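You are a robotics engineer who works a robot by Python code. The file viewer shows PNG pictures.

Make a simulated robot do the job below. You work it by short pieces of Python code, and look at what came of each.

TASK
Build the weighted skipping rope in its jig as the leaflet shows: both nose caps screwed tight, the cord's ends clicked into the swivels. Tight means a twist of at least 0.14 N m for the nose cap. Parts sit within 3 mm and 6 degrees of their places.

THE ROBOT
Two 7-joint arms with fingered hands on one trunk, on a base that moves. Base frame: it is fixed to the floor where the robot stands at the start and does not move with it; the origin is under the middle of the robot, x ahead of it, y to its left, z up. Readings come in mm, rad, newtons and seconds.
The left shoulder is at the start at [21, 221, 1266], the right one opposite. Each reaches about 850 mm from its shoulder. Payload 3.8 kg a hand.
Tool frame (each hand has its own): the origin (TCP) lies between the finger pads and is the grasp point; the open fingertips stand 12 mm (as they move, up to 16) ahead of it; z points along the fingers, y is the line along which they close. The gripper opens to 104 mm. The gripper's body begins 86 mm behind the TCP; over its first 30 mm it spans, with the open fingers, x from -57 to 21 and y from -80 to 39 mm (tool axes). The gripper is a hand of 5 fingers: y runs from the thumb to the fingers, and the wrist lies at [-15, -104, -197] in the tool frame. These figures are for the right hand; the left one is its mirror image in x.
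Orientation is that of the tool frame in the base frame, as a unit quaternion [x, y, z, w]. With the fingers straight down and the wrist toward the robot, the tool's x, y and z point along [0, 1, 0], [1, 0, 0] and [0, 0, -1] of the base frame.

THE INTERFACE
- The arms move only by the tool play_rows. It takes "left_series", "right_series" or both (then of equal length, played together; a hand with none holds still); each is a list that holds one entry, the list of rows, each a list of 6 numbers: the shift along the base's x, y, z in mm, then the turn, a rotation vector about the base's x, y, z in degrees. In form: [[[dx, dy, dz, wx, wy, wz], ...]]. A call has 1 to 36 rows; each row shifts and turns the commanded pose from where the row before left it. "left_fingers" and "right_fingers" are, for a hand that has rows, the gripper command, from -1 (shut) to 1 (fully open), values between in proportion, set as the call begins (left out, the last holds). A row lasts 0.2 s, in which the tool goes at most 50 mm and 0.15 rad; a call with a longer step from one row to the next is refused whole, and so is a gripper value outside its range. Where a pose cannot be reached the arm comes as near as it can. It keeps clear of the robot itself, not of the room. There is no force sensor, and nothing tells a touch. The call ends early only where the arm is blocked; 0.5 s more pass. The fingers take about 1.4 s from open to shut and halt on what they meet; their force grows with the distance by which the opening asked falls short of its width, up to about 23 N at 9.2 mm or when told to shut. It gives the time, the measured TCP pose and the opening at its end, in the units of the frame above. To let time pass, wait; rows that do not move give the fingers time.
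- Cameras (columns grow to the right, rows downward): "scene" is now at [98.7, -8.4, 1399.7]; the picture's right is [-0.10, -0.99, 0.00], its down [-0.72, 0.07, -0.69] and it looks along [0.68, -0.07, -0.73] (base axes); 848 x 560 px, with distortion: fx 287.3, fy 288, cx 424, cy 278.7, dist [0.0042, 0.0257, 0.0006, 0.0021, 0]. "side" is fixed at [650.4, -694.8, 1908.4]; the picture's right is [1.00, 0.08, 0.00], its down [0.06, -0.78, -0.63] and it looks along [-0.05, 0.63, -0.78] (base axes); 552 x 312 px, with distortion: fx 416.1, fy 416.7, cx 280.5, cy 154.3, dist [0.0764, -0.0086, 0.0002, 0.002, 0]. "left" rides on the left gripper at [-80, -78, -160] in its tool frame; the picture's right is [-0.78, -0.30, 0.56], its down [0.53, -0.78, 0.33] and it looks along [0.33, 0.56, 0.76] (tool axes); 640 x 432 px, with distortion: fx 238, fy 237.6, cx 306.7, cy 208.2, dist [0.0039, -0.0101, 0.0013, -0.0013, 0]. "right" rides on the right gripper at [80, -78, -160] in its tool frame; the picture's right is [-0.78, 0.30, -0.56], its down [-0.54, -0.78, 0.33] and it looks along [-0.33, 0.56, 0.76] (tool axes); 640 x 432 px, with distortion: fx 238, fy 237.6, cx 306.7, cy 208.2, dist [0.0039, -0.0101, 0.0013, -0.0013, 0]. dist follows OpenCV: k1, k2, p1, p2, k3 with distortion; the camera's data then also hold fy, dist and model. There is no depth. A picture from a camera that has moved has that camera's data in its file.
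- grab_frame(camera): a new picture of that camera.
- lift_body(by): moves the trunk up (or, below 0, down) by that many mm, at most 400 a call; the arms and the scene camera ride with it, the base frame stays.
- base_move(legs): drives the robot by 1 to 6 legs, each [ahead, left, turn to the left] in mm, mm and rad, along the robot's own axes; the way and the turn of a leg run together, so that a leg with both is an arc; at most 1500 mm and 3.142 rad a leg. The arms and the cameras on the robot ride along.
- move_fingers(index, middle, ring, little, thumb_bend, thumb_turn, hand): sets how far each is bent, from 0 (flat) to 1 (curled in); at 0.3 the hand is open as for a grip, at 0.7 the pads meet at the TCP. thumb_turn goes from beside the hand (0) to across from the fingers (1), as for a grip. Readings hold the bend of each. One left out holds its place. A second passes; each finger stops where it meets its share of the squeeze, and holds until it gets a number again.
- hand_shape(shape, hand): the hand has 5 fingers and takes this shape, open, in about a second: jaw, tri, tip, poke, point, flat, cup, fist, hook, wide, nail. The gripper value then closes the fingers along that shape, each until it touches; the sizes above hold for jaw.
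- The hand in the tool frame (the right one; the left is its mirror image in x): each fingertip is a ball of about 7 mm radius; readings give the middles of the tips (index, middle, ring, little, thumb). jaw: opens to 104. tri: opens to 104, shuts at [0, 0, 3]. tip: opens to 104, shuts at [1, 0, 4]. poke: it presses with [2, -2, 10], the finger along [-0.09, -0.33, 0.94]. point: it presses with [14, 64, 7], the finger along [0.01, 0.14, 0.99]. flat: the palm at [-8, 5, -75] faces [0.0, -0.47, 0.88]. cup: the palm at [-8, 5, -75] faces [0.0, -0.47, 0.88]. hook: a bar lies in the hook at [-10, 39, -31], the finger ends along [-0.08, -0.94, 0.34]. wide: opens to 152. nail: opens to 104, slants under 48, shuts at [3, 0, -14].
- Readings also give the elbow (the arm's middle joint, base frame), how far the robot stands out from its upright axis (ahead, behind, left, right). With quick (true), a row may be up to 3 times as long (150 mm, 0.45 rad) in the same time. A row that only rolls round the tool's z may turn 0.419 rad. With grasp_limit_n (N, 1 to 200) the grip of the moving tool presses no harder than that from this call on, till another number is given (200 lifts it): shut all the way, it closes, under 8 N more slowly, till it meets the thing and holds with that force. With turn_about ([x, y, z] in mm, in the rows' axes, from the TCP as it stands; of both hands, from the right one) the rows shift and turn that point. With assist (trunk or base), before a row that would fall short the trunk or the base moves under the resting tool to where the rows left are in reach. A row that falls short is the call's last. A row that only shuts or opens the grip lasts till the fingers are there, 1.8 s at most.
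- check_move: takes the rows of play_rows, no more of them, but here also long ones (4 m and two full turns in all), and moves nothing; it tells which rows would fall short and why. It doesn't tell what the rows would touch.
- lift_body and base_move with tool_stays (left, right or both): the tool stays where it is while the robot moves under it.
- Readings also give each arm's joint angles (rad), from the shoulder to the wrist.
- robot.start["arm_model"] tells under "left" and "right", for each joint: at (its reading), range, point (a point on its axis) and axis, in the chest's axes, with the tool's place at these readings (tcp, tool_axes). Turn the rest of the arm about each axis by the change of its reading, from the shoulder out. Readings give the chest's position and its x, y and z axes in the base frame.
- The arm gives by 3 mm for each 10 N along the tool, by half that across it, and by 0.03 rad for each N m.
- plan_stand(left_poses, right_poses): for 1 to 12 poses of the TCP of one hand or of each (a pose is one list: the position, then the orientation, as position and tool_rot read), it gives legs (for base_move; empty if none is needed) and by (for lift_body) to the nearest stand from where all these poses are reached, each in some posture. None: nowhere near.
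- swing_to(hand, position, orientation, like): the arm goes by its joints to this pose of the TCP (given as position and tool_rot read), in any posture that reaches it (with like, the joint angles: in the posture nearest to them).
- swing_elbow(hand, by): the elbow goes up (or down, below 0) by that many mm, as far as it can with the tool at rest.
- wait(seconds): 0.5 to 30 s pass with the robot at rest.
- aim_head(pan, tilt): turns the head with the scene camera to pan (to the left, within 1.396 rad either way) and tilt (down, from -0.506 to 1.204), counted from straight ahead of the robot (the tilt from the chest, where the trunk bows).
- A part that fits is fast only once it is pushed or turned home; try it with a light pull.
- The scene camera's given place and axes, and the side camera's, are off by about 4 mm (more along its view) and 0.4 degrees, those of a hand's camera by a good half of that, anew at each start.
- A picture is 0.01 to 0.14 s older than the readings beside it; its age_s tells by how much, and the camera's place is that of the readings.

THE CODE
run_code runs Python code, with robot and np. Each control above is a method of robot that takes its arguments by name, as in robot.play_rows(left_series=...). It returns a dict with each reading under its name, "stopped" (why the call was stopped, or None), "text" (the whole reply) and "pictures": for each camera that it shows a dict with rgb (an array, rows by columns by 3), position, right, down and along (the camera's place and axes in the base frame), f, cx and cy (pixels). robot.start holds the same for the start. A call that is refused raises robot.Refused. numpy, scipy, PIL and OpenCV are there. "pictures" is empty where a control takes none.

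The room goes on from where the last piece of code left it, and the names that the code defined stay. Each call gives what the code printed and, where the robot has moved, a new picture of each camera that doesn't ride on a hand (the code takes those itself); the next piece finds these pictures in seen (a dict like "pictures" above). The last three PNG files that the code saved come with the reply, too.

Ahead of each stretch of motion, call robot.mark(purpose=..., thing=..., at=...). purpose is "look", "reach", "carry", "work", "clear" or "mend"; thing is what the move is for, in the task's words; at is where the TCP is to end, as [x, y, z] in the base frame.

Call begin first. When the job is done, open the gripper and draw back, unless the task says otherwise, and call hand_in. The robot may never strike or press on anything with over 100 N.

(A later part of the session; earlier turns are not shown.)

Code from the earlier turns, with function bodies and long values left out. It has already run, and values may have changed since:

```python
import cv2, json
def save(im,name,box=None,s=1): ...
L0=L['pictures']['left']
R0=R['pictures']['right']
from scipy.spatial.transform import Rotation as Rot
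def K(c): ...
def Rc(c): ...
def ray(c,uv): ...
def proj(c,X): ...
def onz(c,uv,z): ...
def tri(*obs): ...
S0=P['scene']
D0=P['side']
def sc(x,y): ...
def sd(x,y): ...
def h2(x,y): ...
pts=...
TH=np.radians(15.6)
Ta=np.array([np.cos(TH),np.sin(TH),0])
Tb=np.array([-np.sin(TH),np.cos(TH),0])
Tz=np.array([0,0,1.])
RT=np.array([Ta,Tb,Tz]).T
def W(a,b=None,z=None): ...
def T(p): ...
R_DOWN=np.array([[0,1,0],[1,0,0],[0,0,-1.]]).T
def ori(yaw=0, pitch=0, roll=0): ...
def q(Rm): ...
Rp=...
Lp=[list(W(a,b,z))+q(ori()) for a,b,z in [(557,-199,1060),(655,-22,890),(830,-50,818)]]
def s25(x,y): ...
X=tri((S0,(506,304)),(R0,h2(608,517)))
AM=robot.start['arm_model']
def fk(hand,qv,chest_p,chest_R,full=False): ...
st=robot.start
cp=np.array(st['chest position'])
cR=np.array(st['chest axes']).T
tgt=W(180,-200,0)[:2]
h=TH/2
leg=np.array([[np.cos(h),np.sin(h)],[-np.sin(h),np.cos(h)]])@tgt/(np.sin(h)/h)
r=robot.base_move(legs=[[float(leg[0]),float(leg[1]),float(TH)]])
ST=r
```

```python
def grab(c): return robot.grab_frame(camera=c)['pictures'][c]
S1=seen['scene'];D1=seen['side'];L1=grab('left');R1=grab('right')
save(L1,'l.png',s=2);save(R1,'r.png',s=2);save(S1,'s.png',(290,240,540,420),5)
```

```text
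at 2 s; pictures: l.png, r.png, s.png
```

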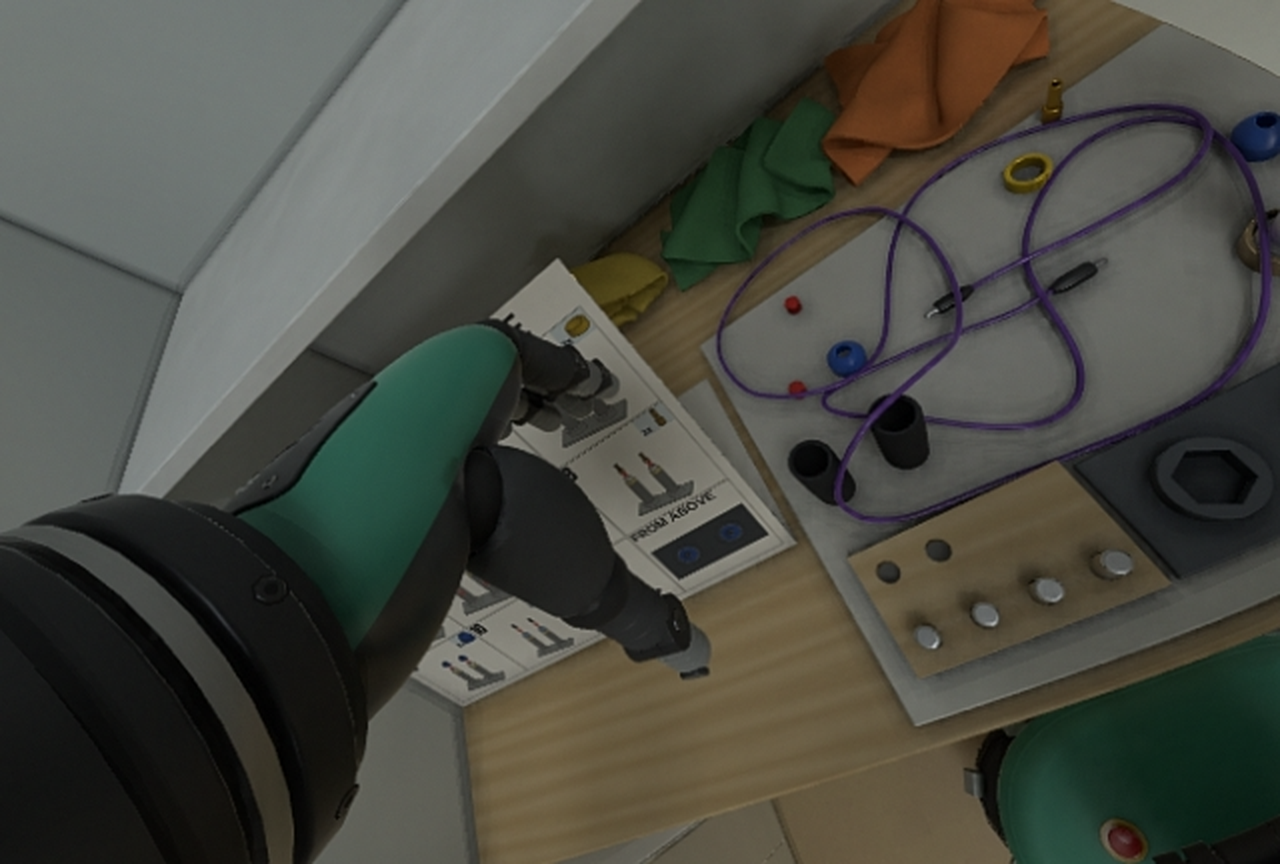

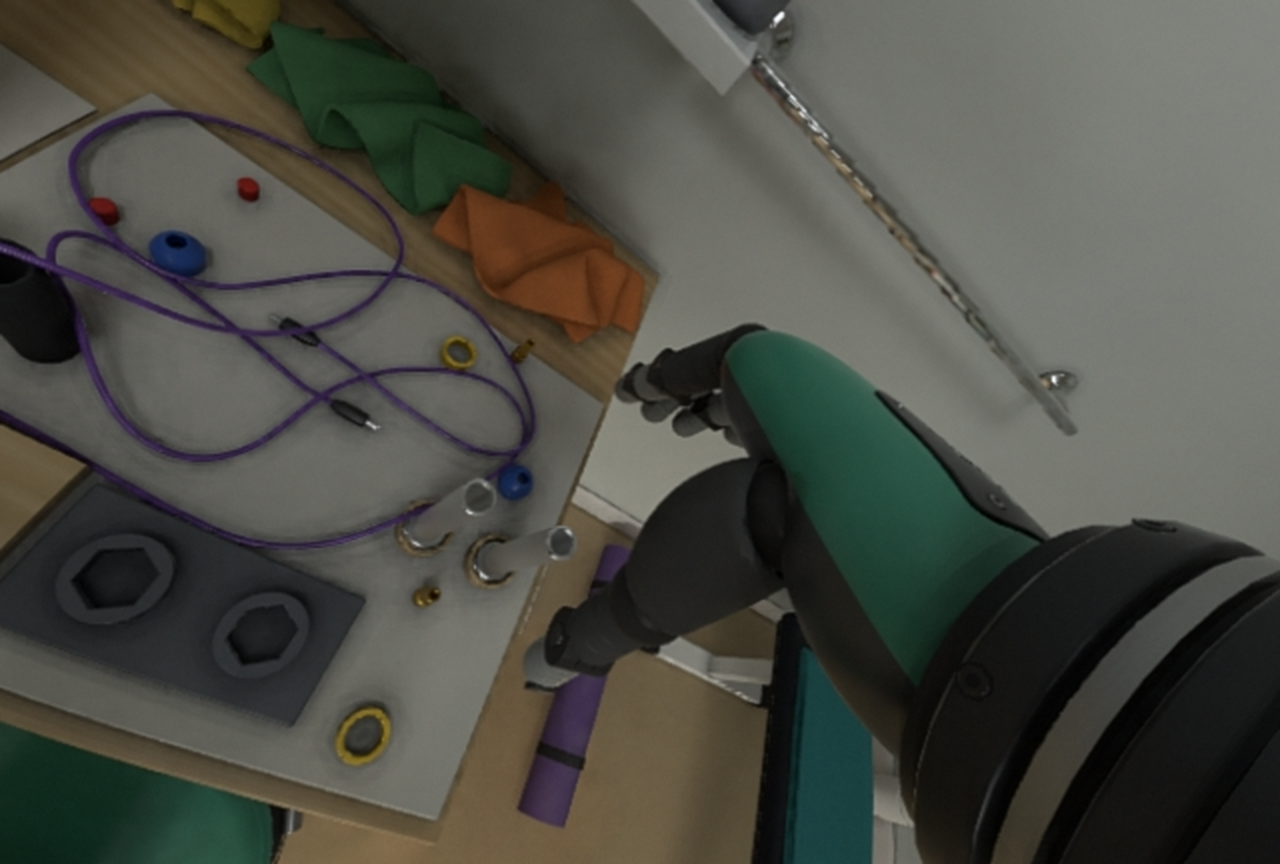

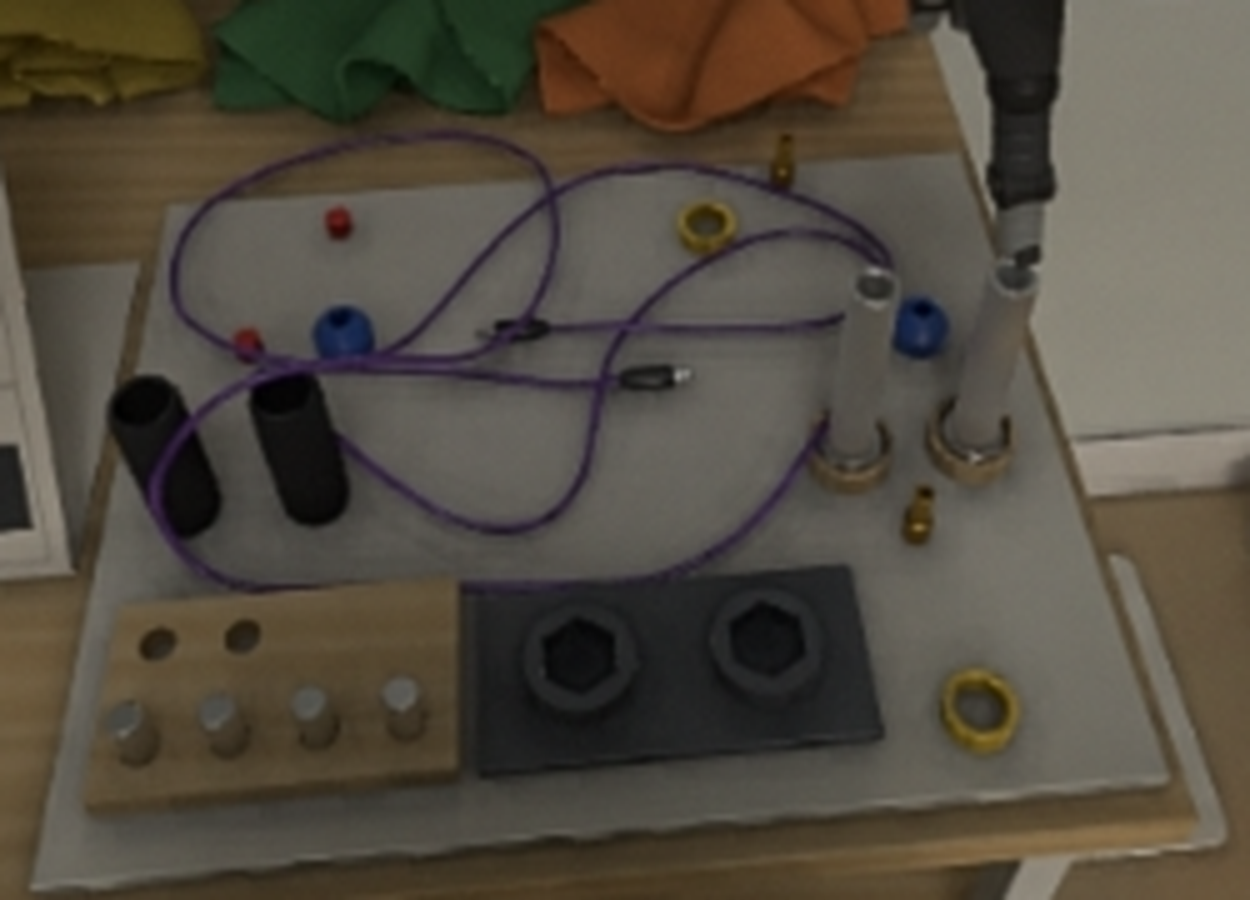

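```python
from scipy.optimize import least_squares, minimize
def pose(r,h): return np.array(r[h+'_position'],float),Rot.from_quat(r[h+'_tool_rot']).as_matrix()
CT={}
for h,c in [('left',L1),('right',R1)]:
    p,Rm=pose(ST,h); CT[h]=(Rm.T@(c['position']-p),Rc(c)@Rm); print(h,CT[h])
def simcam(h,p,Rm):
    c=dict(L1 if h=='left' else R1); c['position']=p+Rm@CT[h][0]; M=CT[h][1]@Rm.T
    c['right'],c['down'],c['along']=M; return c
mask=np.zeros((432,640),np.uint8)
poly=(np.array([(0,500),(130,490),(230,510),(380,375),(480,318),(580,345),(620,385),(590,430),(560,470),(620,560),(690,600),(715,680),(640,665),(480,580),(380,720),(370,864),(0,864)])/2).astype(np.int32)
cv2.fillPoly(mask,[poly],1); mask[0,:]=mask[-1,:]=1;mask[:,0]=mask[:,-1]=1
dt=cv2.distanceTransform(1-mask,cv2.DIST_L2,5)
BR=W(633,32,808);BL=W(631,441,813);TR=W(783,28,1064)
G=np.array([BR+(BL-BR)*u+(TR-BR)*v for u in np.linspace(.03,.97,7) for v in np.linspace(.04,.88,5)])
eu=(BL-BR)/np.linalg.norm(BL-BR);ev=(TR-BR)/np.linalg.norm(TR-BR);nl=np.cross(ev,eu);print(nl)
hp=np.array([[0,-68,10],[-10,74,10],[50,65,0],[0,0,0],[15,-104,-197],[58,0,-100]])
best=[]
rng=np.random.default_rng(0)
for i in range(40000):
    x=[rng.uniform(430,640),rng.uniform(100,360),rng.uniform(930,1150),rng.uniform(-10,60),rng.uniform(-10,45),rng.uniform(-25,25)]
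    p=W(x[:3]);Rm=ori(*x[3:]);H=hp@Rm.T+p
    if T(H)[:,1].max()>370 or ((H-BR)@nl).min()<70: continue
    c=simcam('left',p,Rm);uv=proj(c,G)
    if uv[:,0].min()<3 or uv[:,0].max()>636 or uv[:,1].min()<3 or uv[:,1].max()>428: continue
    if dt[uv[:,1].astype(int),uv[:,0].astype(int)].min()<3: continue
    res=np.minimum(np.linalg.norm(proj(c,G+eu)-uv,axis=1),np.linalg.norm(proj(c,G+ev)-uv,axis=1))
    best.append((np.sort(res)[:12].mean(),np.round(x)))
best.sort(key=lambda t:-t[0])
for b in best[:12]: print(b)
```

```text
left (array([ -80.89134811,  -77.72937009, -159.14419508]), array([[-0.77428414, -0.29655242,  0.55905342],
       [ 0.53630922, -0.77644579,  0.33091444],
       [ 0.3359412 ,  0.55604731,  0.76023345]]))
right (array([  81.53318709,  -79.20818012, -156.32592109]), array([[-0.77623467,  0.296172  , -0.55654459],
       [-0.53488812, -0.77665255,  0.33272438],
       [-0.33369813,  0.55596129,  0.76128352]]))
[-0.82823114 -0.24204145  0.50539084]
(np.float64(0.5044288794802575), array([ 524.,  310., 1143.,   -6.,   27.,    5.]))
(np.float64(0.4852066513398457), array([ 479.,  308., 1113.,   14.,   36.,   -6.]))
(np.float64(0.48385939140617823), array([ 469.,  285., 1047.,   39.,   14.,  -18.]))
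(np.float64(0.48336071442106227), array([ 463.,  289., 1051.,   37.,   18.,  -14.]))
(np.float64(0.4812275891069686), array([ 434.,  286., 1024.,   42.,   23.,  -23.]))
(np.float64(0.480671995413714), array([ 522.,  301., 1150.,   12.,   24.,    0.]))
(np.float64(0.48066594938345003), array([4.910e+02, 3.030e+02, 1.132e+03, 4.000e+00, 3.300e+01, 1.000e+00]))
(np.float64(0.4780361531650936), array([ 466.,  302., 1093.,   -5.,   38.,   12.]))
(np.float64(0.4776007179014603), array([ 4.340e+02,  2.310e+02,  1.021e+03,  4.500e+01,  1.000e+00,
       -1.800e+01]))
(np.float64(0.4742997177415192), array([ 458.,  280., 1028.,   36.,   33.,  -21.]))
(np.float64(0.4732848452689086), array([ 462.,  294., 1062.,   28.,   23.,  -18.]))
(np.float64(0.4718298224252941), array([ 522.,  253., 1091.,   -9.,   30.,   19.]))
at 2 s; pictures: none, as the robot has not moved
```

```python
from scipy.spatial.transform import Slerp
PAIRS={'left':[(pose(robot.start,'left'),L0),(pose(ST,'left'),L1)],'right':[(pose(robot.start,'right'),R0),(pose(ST,'right'),R1)]}
MT={'left':np.array([-80,-78,-160.]),'right':np.array([80,-78,-160.])}
def mountR(h):
    Ms=[Rc(c)@Rm for (p,Rm),c in PAIRS[h]]
    return Rot.from_matrix(np.array(Ms)).mean().as_matrix()
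def tcp_of(c,h):
    Rm=Rc(c).T@mountR(h); return np.array(c['position'])-Rm@MT[h],Rm
def cur(h): return tcp_of(grab(h),h)
def desc(p,Rm):
    e=Rot.from_matrix(RT.T@Rm@R_DOWN.T).as_euler('ZYX',degrees=True)
    return np.r_[T(p),e[0],-e[1],e[2]].round(1)
def mkrows(p0,R0_,wps,v=40,w=0.12,smooth=0,n=None,ease=True):
    # wps: list of (p,R); returns rows along polyline (corners rounded by smooth mm)
    ps=[p0]+[np.array(x[0],float) for x in wps];Rs=[R0_]+[x[1] for x in wps]
    seg=[max(np.linalg.norm(ps[i+1]-ps[i])/v,Rot.from_matrix(Rs[i+1]@Rs[i].T).magnitude()/w,1e-6) for i in range(len(wps))]
    s=np.r_[0,np.cumsum(seg)];tot=s[-1]
    N=n or max(1,int(np.ceil(tot+(1 if ease and tot>1.5 else 0))))
    wts=np.ones(N)
    if ease and N>=3: wts[0]=wts[-1]=.5
    t=np.r_[0,np.cumsum(wts)]/wts.sum()*tot; t[-1]=tot
    Pp=np.array([np.interp(t,s,np.array(ps)[:,k]) for k in range(3)]).T
    RR=Slerp(s,Rot.from_matrix(np.array(Rs)))(np.clip(t,0,tot))
    for _ in range(smooth): Pp[1:-1]=.25*Pp[:-2]+.5*Pp[1:-1]+.25*Pp[2:]
    return [np.r_[Pp[i+1]-Pp[i],np.degrees((RR[i+1]*RR[i].inv()).as_rotvec())].round(4).tolist() for i in range(N)]
def PO(a,b,z,yaw=0,pitch=0,roll=0): return (W(a,b,z),ori(yaw,pitch,roll))
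LOG=[];IMG={}
def after(r,hs):
    global ST
    ST=r
    if r['stopped']: print('STOPPED',r['stopped'])
    for h in hs:
        c=grab(h);IMG[h]=c;PAIRS[h].append((pose(r,h),c));LOG.append((h,c))
        print(h,len(LOG)-1,'cam-tcp',desc(*tcp_of(c,h)),'read',desc(*pose(r,h)),'open',r[h+'_opening'],'q',r[h+'_joint angles'],'elbow',T(r[h+'_elbow']).round(0))
def go(left=None,right=None,lf=None,rf=None,v=40,w=0.12,smooth=0,check=False,pad=0,**kw):
    a={};st={}
    for h,wp in (('left',left),('right',right)):
        if wp is not None:
            st[h]=(cur(h),wp);a[h]=mkrows(*st[h][0],wp,v,w,smooth)
    N=max(len(x) for x in a.values())
    for h in a:
        if len(a[h])<N: a[h]=mkrows(*st[h][0],st[h][1],v,w,smooth,n=N)
    args={h+'_series':[a[h]+[[0]*6]*pad] for h in a}
    if check: print(robot.check_move(**args)['text']);return
    if lf is not None: args['left_fingers']=lf
    if rf is not None: args['right_fingers']=rf
    r=robot.play_rows(**args,**kw);after(r,list(a));return r
print(desc(*cur('left')),desc(*cur('right')))
tg=PO(469,280,1050,37,16,-15)
go(left=[tg],check=True)
robot.mark(purpose='look',thing='leaflet',at=tg[0].tolist())
r=go(left=[tg])
L2=IMG['left']
def rect(c,s=3):
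    u,vv=np.meshgrid(np.arange(420*s)/s,np.arange(300*s)/s)
    X=BR+(415-u)[...,None]*eu+(298-vv)[...,None]*ev
    m=proj(c,X.reshape(-1,3)).reshape(u.shape+(2,)).astype(np.float32)
    return cv2.remap(c['rgb'],m[...,0],m[...,1],cv2.INTER_CUBIC)
save(L2,'l.png',s=2);save(np.clip(rect(L2)*1.5,0,255),'leaf.png')
```

```text
[ 6.2070e+02  3.3300e+01  1.0712e+03 -1.0000e-01  0.0000e+00 -1.0000e-01] [ 6.4040e+02 -3.5600e+02  1.0518e+03 -2.0000e-01  1.0000e-01 -1.0000e-01]
left hand would fall short: row 5, 6, 7, 8 (row 5: joint 4 at its end (1 is at the shoulder); short by 32.0 mm and 0.087 rad; another posture of the arm reaches the last pose; with assist the robot looks for a place from which the rows are in reach)
left fingertips at the last pose, as now bent (base frame): [[417.0, 437.0, 1065.0], [405.0, 449.0, 1061.0], [392.0, 460.0, 1060.0], [373.0, 466.0, 1074.0], [344.0, 351.0, 1033.0]]
left 0 cam-tcp [ 556.   142.8 1061.1   15.5    8.    -5.4] read [ 554.9  143.3 1061.    15.5    8.    -5.4] open 103.6 q [-0.26, 0.682, 0.501, 2.51, 0.642, -1.527, 0.55] elbow [ 163.  216. 1050.]
at 4 s; pictures: scene, side, l.png, leaf.png
```

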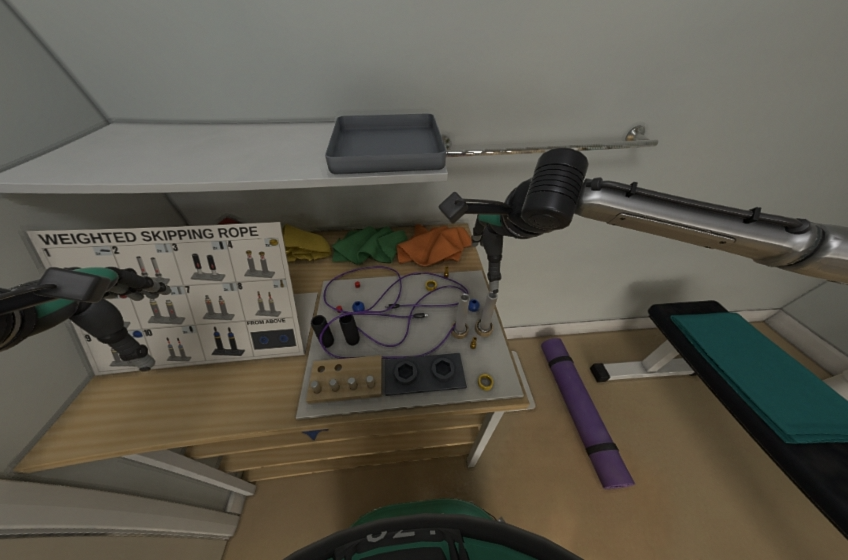

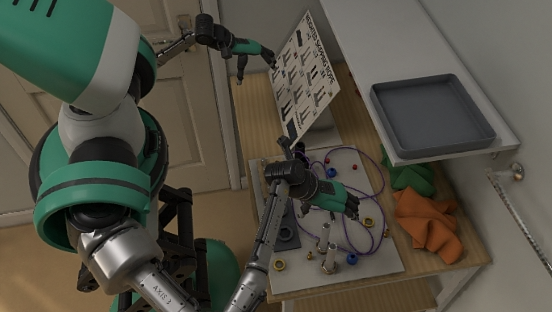

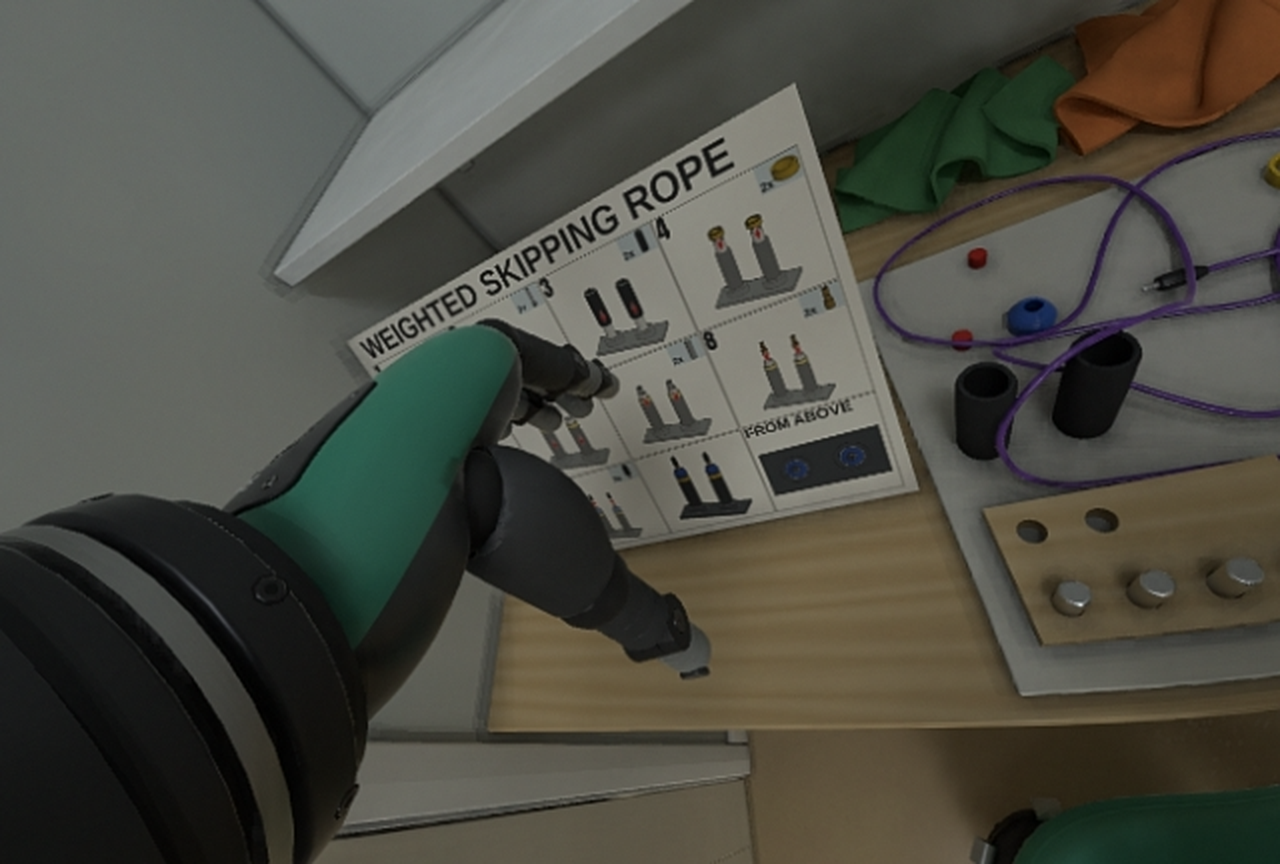

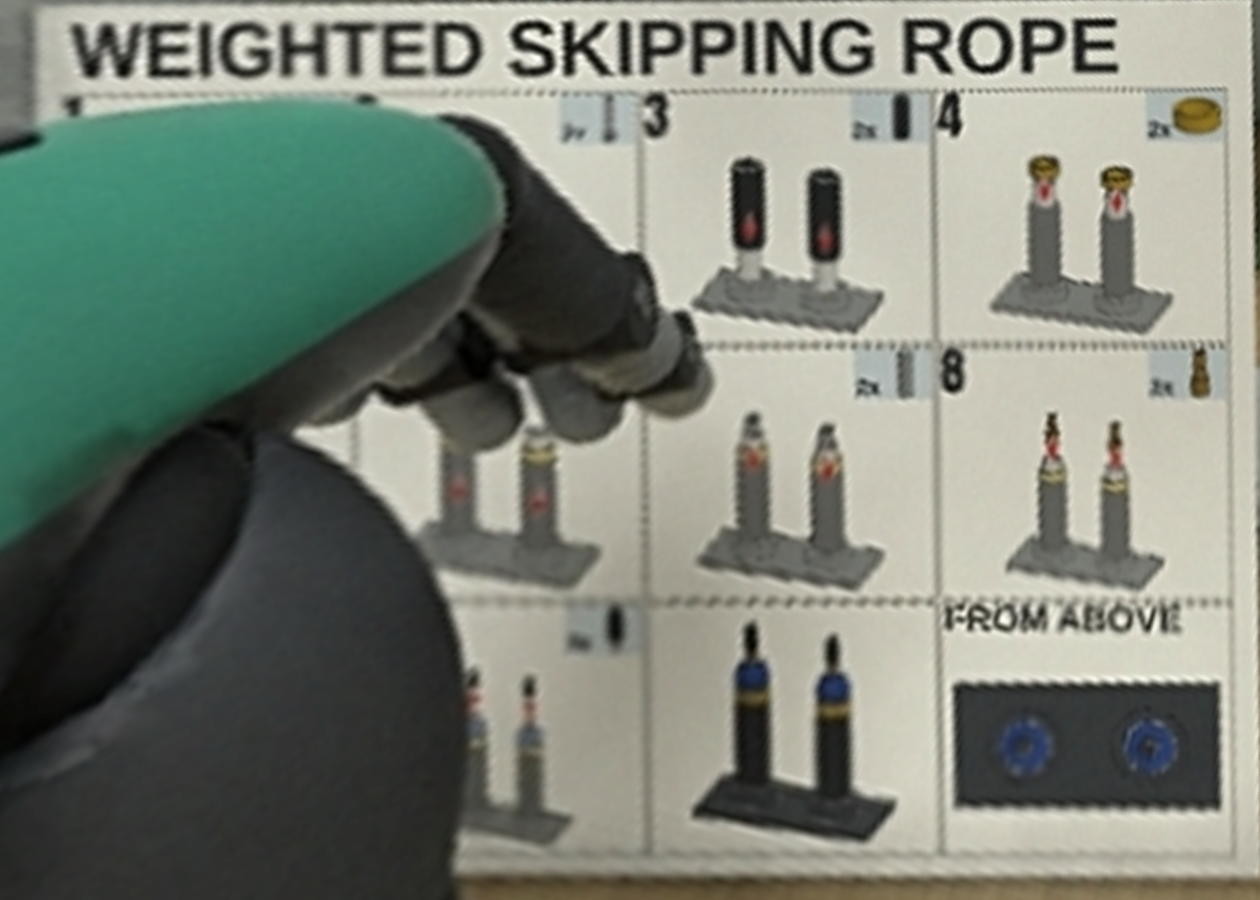

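```python
np.set_printoptions(suppress=True,linewidth=160)
S2=seen['scene']
def avg(cam,n=8):
    cs=[grab(cam) for _ in range(n)];c=dict(cs[-1]);c['rgb']=np.mean([x['rgb'].astype(np.float32) for x in cs],0).astype(np.float32);
    print('noise',np.std(cs[0]['rgb'].astype(float)-cs[1]['rgb']));return c
S2a=avg('scene')
save(np.clip(rect(S2a)*1.5,0,255),'leaf.png');save(np.clip(rect(S1)*1.5,0,255),'leaf1.png');save(np.clip(rect(S0)*1.5,0,255),'leaf0.png')
```

```text
noise 1.099626489842093
at 4 s; pictures: leaf.png, leaf1.png, leaf0.png
```

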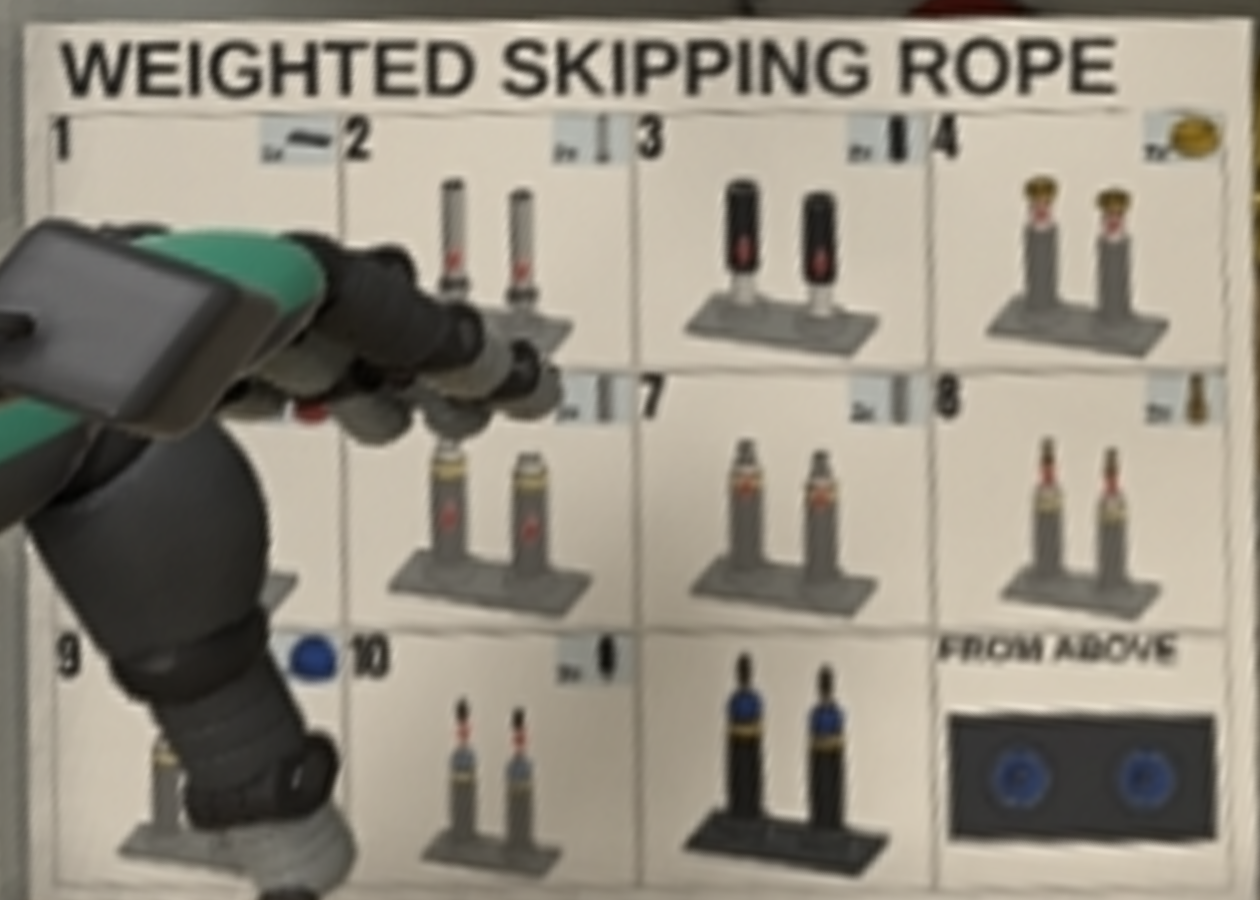

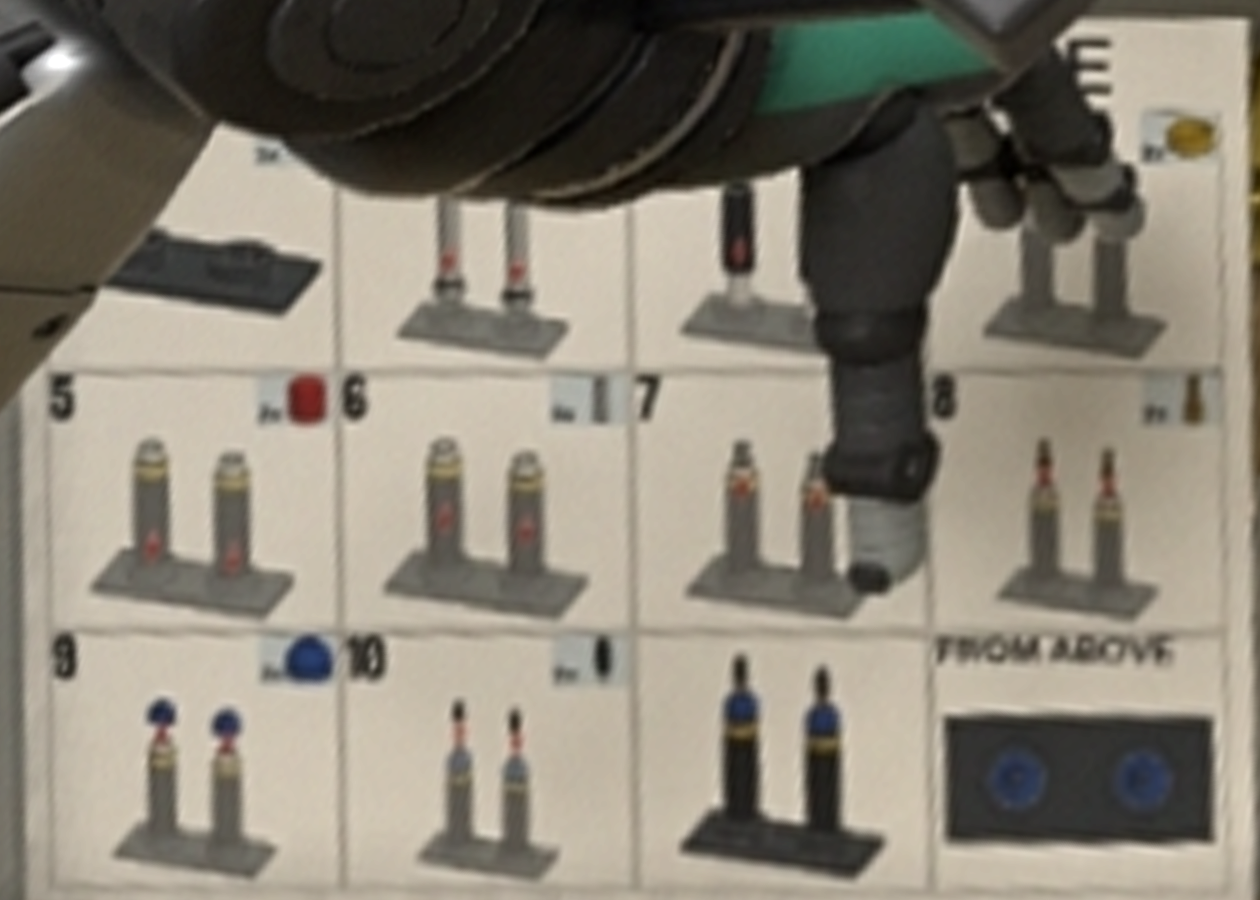

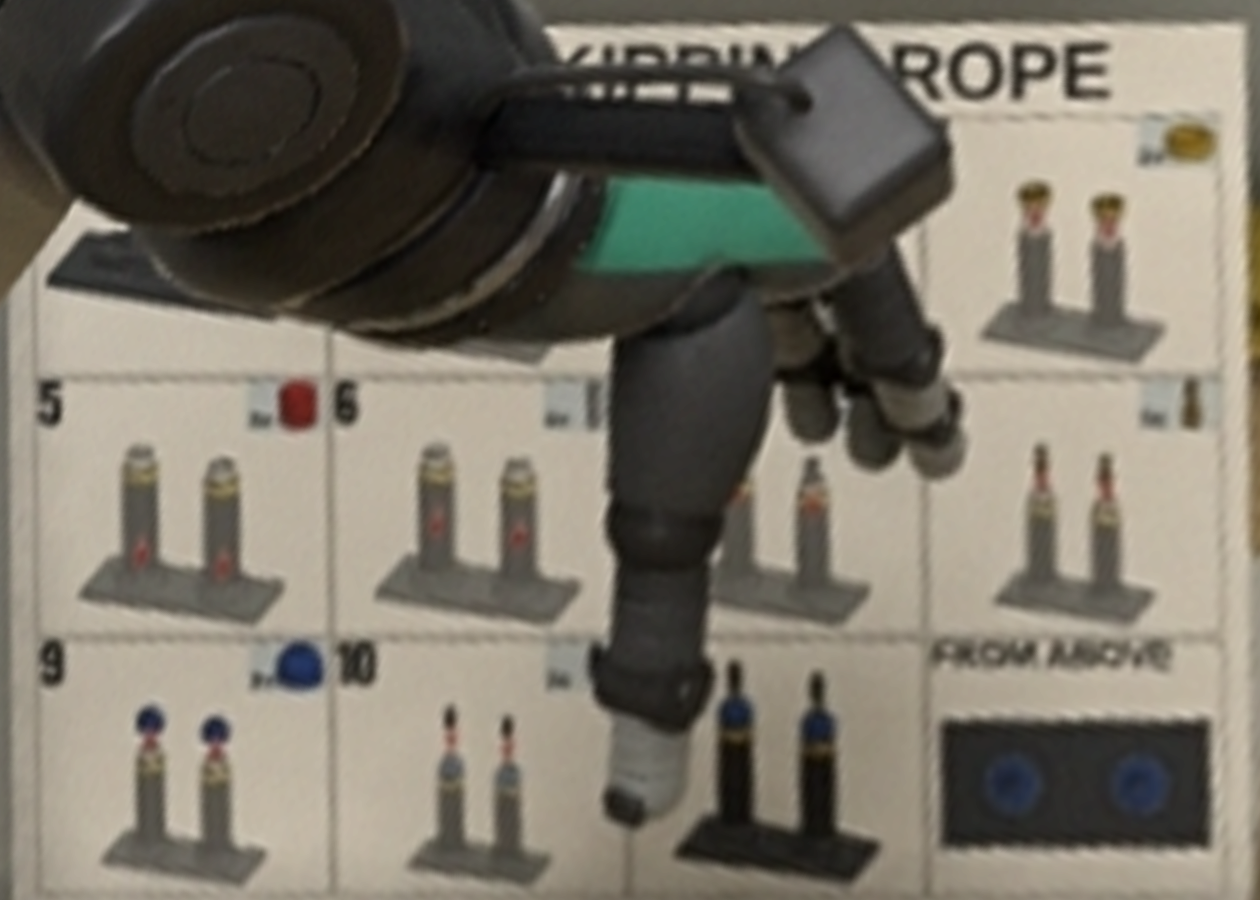

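```python
def crop(c,X,half,s,gain=1.5):
    u=proj(c,X); x0=int(round(u[0]))-half; y0=int(round(u[1]))-half
    M=np.array([[1/s,0,x0-.5+.5/s],[0,1/s,y0-.5+.5/s]])
    a=cv2.warpAffine(c['rgb'].astype(np.float32),M,(int(2*half*s),int(2*half*s)),flags=cv2.INTER_CUBIC|cv2.WARP_INVERSE_MAP)
    return np.clip(a*gain,0,255).astype(np.uint8)
L2a=avg('left');R1a=avg('right')
rows=[]
for c in [S0,S1,S2a,L2a]:
    a=np.clip(rect(c,6)*1.5,0,255).astype(np.uint8)
    rows.append(np.hstack([a[680:880,480:720],a[680:880,1060:1300],a[680:880,1660:1900],a[680:880,2240:2480]]))
save(np.vstack(rows),'leaf.png',s=1.3)
save(np.clip(L2a['rgb']*1.5,0,255),'l.png',(430,70,640,350),5)
save(np.clip(R1a['rgb']*1.5,0,255),'r.png',(10,160,310,400),4.5)
```

```text
noise 2.4590494787008783
noise 2.064436040557354
at 4 s; pictures: leaf.png, l.png, r.png
```

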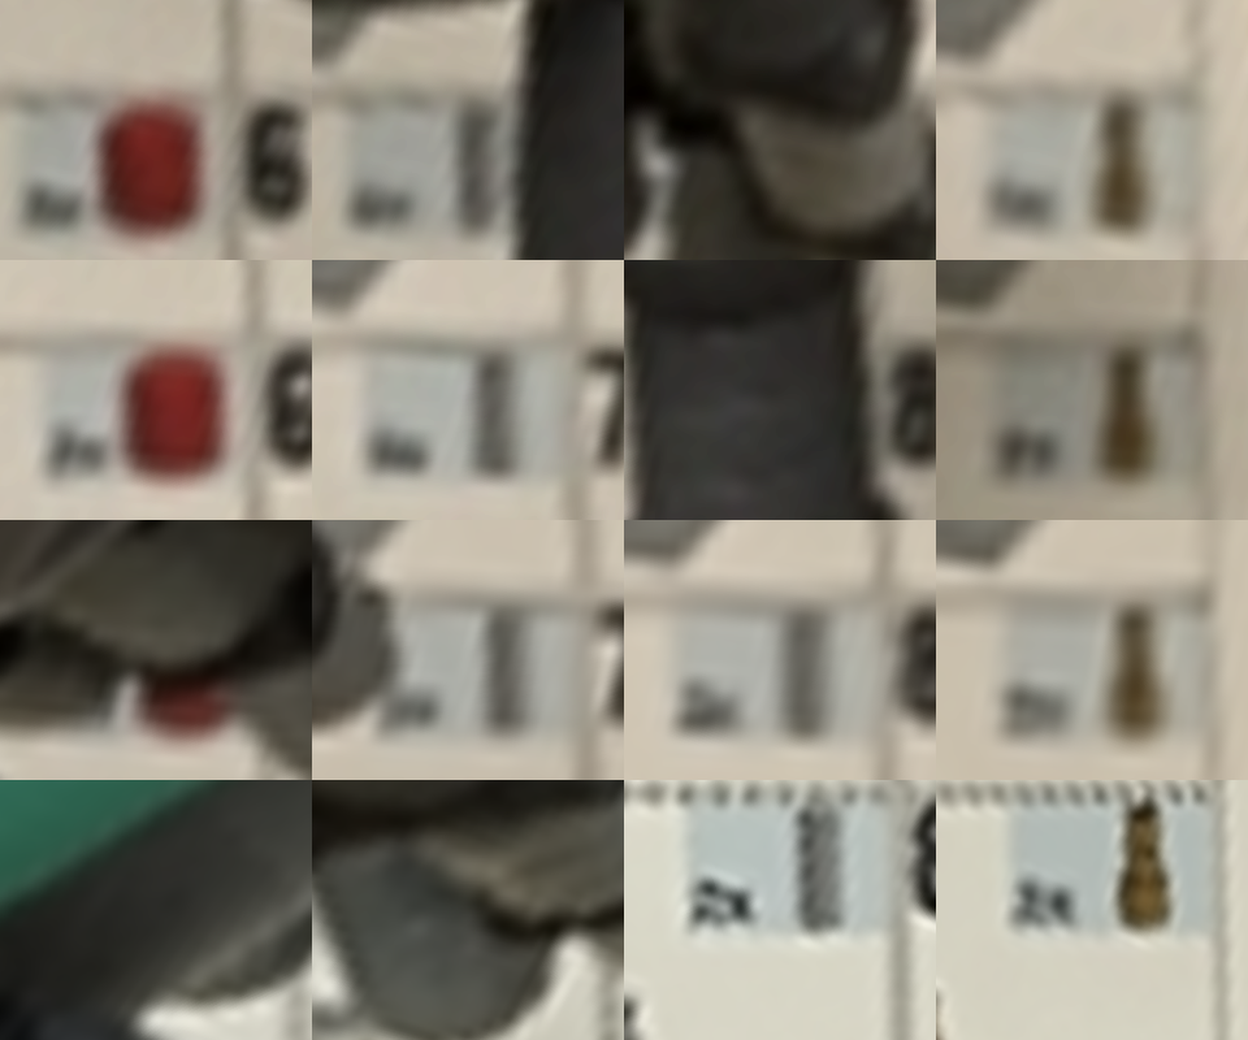

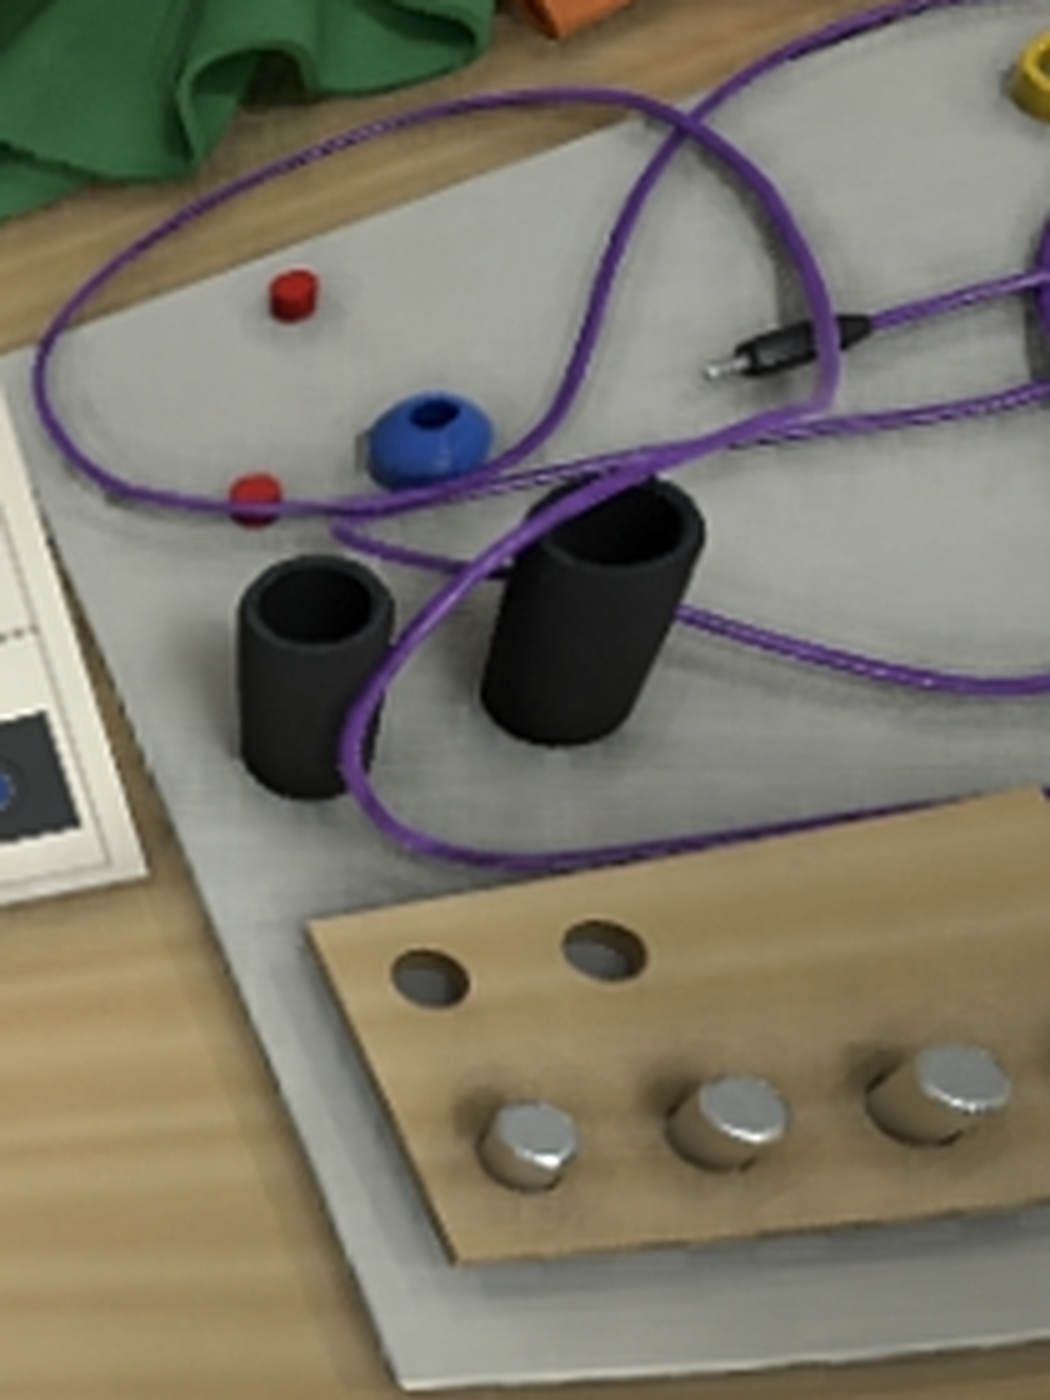

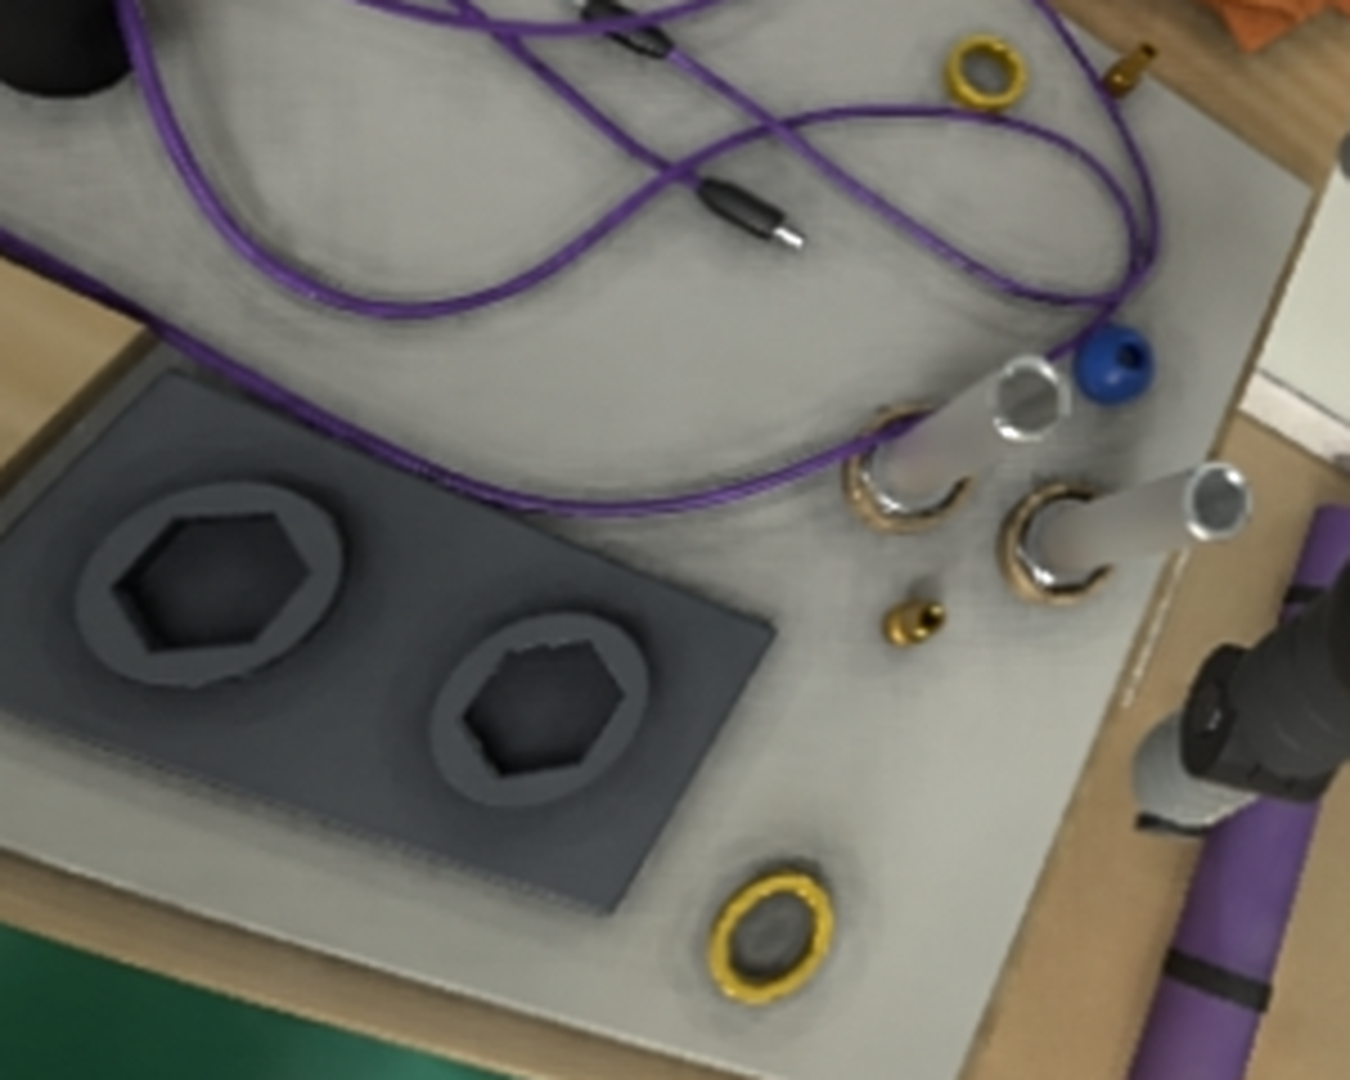

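```python
def cr(x0,y0,s): return lambda x,y:(x0+x/s-.5,y0+y/s-.5)
s1=cr(290,240,5);l2=cr(430,70,5);r1=cr(10,160,4.5)
VIEWS={'S0':('scene',S0),'S1':('scene',S1),'D0':('side',D0),'L0':('left',L0),'L1':('left',L1),'L2':('left',L2a),'R0':('right',R0),'R1':('right',R1a)}
OBS={}
def add(view,f,d):
    for k,uv in d.items(): OBS.setdefault(k,{})[view]=np.array(f(*uv))
nm={id(S0):'S0',id(D0):'D0',id(L0):'L0',id(R0):'R0'}
for k,v in pts.items():
    for c,uv in v: OBS.setdefault(k,{})[nm[id(c)]]=np.array(uv)
add('L1',h2,dict(matNL=(917,725),matFL=(700,346),matFR=(1166,24),rackFL=(847,556),rackFR=(1060,461),rackNR=(1174,583),rackNL=(924,678),hole1=(889,572),hole2=(938,550),w1=(928,637),w2=(986,615),w3=(1048,590),w4=(1118,564),sockL=(1214,477),ring2=(1028,171),sleeve1=(813,459),sleeve2=(898,413),red1=(793,301),cap1=(846,350),sw2=(1055,84),cap2=(1268,119),leafTR=(558,259),leafBR=(796,544),leafBL=(463,706)))
add('R1',h2,dict(matFL=(152,94),matFR=(602,402),matNR=(436,820),cap1=(177,240),red1=(248,185),red2=(103,206)))
add('R1',r1,dict(jigFR=(776,627),jigNR=(611,912),jigFL=(172,368),sockL=(213,583),sockR=(543,709),ring1=(772,938),ring2=(987,70),tube1top=(1030,397),tube2top=(1217,500),cap2=(1131,355),sw1=(931,616),sw2=(1149,51)))
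add('S1',s1,dict(matNL=(32,890),matNR=(1168,781),matFL=(167,207),matFR=(957,153),sockL=(580,657),sockR=(766,639),ring1=(980,706),ring2=(707,222),tube1top=(875,285),tube2top=(1015,277),sleeve1=(146,402),sleeve2=(285,392),hole1=(157,643),hole2=(243,635),w1=(125,716),w2=(217,708),w3=(309,701),w4=(400,693),rackFL=(125,604),rackFR=(457,577),cap1=(343,319),cap2=(921,306),sw1=(925,492),sw2=(785,139),jigFR=(850,566),jigNR=(884,737),red1=(338,215),red2=(247,336)))
add('L2',l2,dict(sleeve1=(315,605),sleeve2=(620,522),hole1=(430,978),hole2=(605,950),w1=(536,1134),w2=(743,1106),w3=(961,1074),rackFL=(306,921),rackNL=(456,1264),rackFR=(1038,787),matNL=(402,1387),cap1=(436,412),red1=(295,285),red2=(255,489)))
add('L2',h2,dict(leafTR=(795,83),leafBR=(918,490)))
add('D0',sd,dict(matFR=(659,1080),cap1=(367,679),cap2=(450,1026),sw1=(282,1010),sw2=(592,920),hole1=(148,649),hole2=(156,683),jigFR=(244,989),jigNR=(137,1003)))
add('R0',h2,dict(hole1=(134,227),hole2=(197,251),w1=(86,253),w2=(161,277),w3=(228,301),w4=(289,323),rackFR=(346,287),jigFR=(534,371),jigNR=(521,441),red1=(346,78),cap1=(325,124)))
add('L0',h2,dict(hole1=(821,373),hole2=(852,343),w1=(857,392),w2=(892,357),w3=(930,322),w4=(968,286),rackFL=(790,379),jigFR=(1086,97),jigNR=(1194,122)))
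CAL={k:np.zeros(6) for k in ['scene','side','left','right']}
def fix(c,cam,cal=None):
    d=(cal or CAL)[cam];M=Rc(c);o=dict(c)
    o['position']=np.array(c['position'])+M.T@d[:3]
    M2=Rot.from_rotvec(np.radians(d[3:])).as_matrix()@M
    o['right'],o['down'],o['along']=M2;return o
SIG={'scene':[3,3,5,.3,.3,.3],'side':[3,3,5,.3,.3,.3],'left':[1.7,1.7,2.5,.18,.18,.18],'right':[1.7,1.7,2.5,.18,.18,.18]}
def BA():
    names=[k for k in OBS if len(OBS[k])>1]
    X0=np.array([tri(*[(VIEWS[v][1],uv) for v,uv in OBS[k].items()])[0] for k in names])
    cams=list(CAL)
    idx={v:[i for i,k in enumerate(names) if v in OBS[k]] for v in VIEWS}
    def f(x,det=False):
        cal={k:x[6*i:6*i+6] for i,k in enumerate(cams)};X=x[24:].reshape(-1,3);out=[]
        for v,(cam,c) in VIEWS.items():
            if not idx[v]: continue
            e=proj(fix(c,cam,cal),X[idx[v]])-np.array([OBS[names[i]][v] for i in idx[v]])
            if det: print(v,e.std().round(2),e.mean(0).round(2),[(names[i],ee.round(1).tolist()) for i,ee in zip(idx[v],e) if np.abs(ee).max()>.9])
            out.append(e.ravel()/.35)
        for k in cams: out.append(cal[k]/SIG[k])
        return np.concatenate(out)
    s=least_squares(f,np.r_[np.zeros(24),X0.ravel()],loss='soft_l1');f(s.x,True)
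    sdv=np.sqrt(np.diag(np.linalg.inv(s.jac.T@s.jac)))
    for i,k in enumerate(cams): CAL[k]=s.x[6*i:6*i+6];print(k,CAL[k].round(2),sdv[6*i:6*i+6].round(2))
    return {k:x for k,x in zip(names,s.x[24:].reshape(-1,3))}
PT=BA()
for k,x in PT.items(): print(k,T(x).round(1))
```

```text
S0 0.36 [-0.06 -0.21] [('matNR', [-0.1, -1.2])]
S1 0.31 [0.07 0.04] [('matFL', [1.1, 0.1])]
D0 0.38 [ 0.01 -0.01] [('matNR', [-1.1, 0.3]), ('leafBL', [1.1, 0.0]), ('cap2', [0.2, -1.0])]
L0 0.41 [-0.01  0.03] [('matNL', [-0.3, 1.1]), ('sockL', [1.0, 0.2]), ('sleeve2', [-1.2, -0.0])]
L1 0.46 [-0.15 -0.01] [('rackFR', [-1.1, -0.0]), ('rackNL', [-1.2, -0.2]), ('w2', [-0.2, -0.9])]
L2 0.26 [0.08 0.  ] []
R0 0.4 [0.08 0.08] [('sockR', [0.0, 0.9]), ('cap1', [1.8, 0.3])]
R1 0.37 [0.01 0.01] [('jigFR', [0.2, 1.1])]
scene [ 1.68 -0.49 -4.07 -0.32  0.01 -0.1 ] [1.59 1.63 1.57 0.12 0.11 0.1 ]
side [-4.6  -0.59  1.87  0.27 -0.12 -0.4 ] [4.03 2.59 2.88 0.11 0.17 0.14]
left [-3.1   4.74 -3.28  0.03 -0.18 -0.22] [1.05 1.12 1.55 0.1  0.12 0.09]
right [-0.15  1.7  -1.46  0.59 -0.27 -0.15] [1.36 1.15 1.38 0.12 0.13 0.09]
matNL [492.8  17.  808.8]
matNR [ 488.5 -439.   809.2]
matFL [862.8  14.3 804.3]
ring1 [ 521.5 -366.3  820.3]
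ring2 [ 805.9 -286.2  819. ]
tube1top [ 654.7 -337.2  937.8]
tube2top [ 654.3 -397.2  937.2]
sockL [ 555.  -201.4  831.4]
sockR [ 554.4 -280.6  830.7]
sleeve1 [656.8 -23.2 896.9]
sleeve2 [655.1 -83.1 898.1]
leafTR [ 783.3   27.  1063.6]
leafBR [631.9  29.8 806.8]
leafBL [635.6 446.5 806.6]
matFR [ 856.3 -441.9  808.6]
rackFL [604.1  -3.  820.5]
rackFR [ 600.3 -150.5  824.5]
rackNL [516.8  -2.5 816.6]
hole1 [582.1 -22.4 826.1]
hole2 [581.7 -58.1 826.2]
w1 [537.2 -21.8 852.7]
w2 [537.4 -57.8 853.3]
w3 [537.  -93.6 852.9]
w4 [ 535.5 -129.3  853.7]
red1 [830.3 -84.4 820. ]
cap1 [749.4 -91.8 831.7]
sw2 [ 843.6 -335.   842.9]
cap2 [ 723.5 -386.8  834.6]
red2 [749.8 -42.9 820.2]
jigFR [ 592.9 -325.8  816.1]
jigNR [ 515.6 -324.4  817. ]
sw1 [ 610.6 -360.6  844.3]
at 4 s; pictures: none, as the robot has not moved
```

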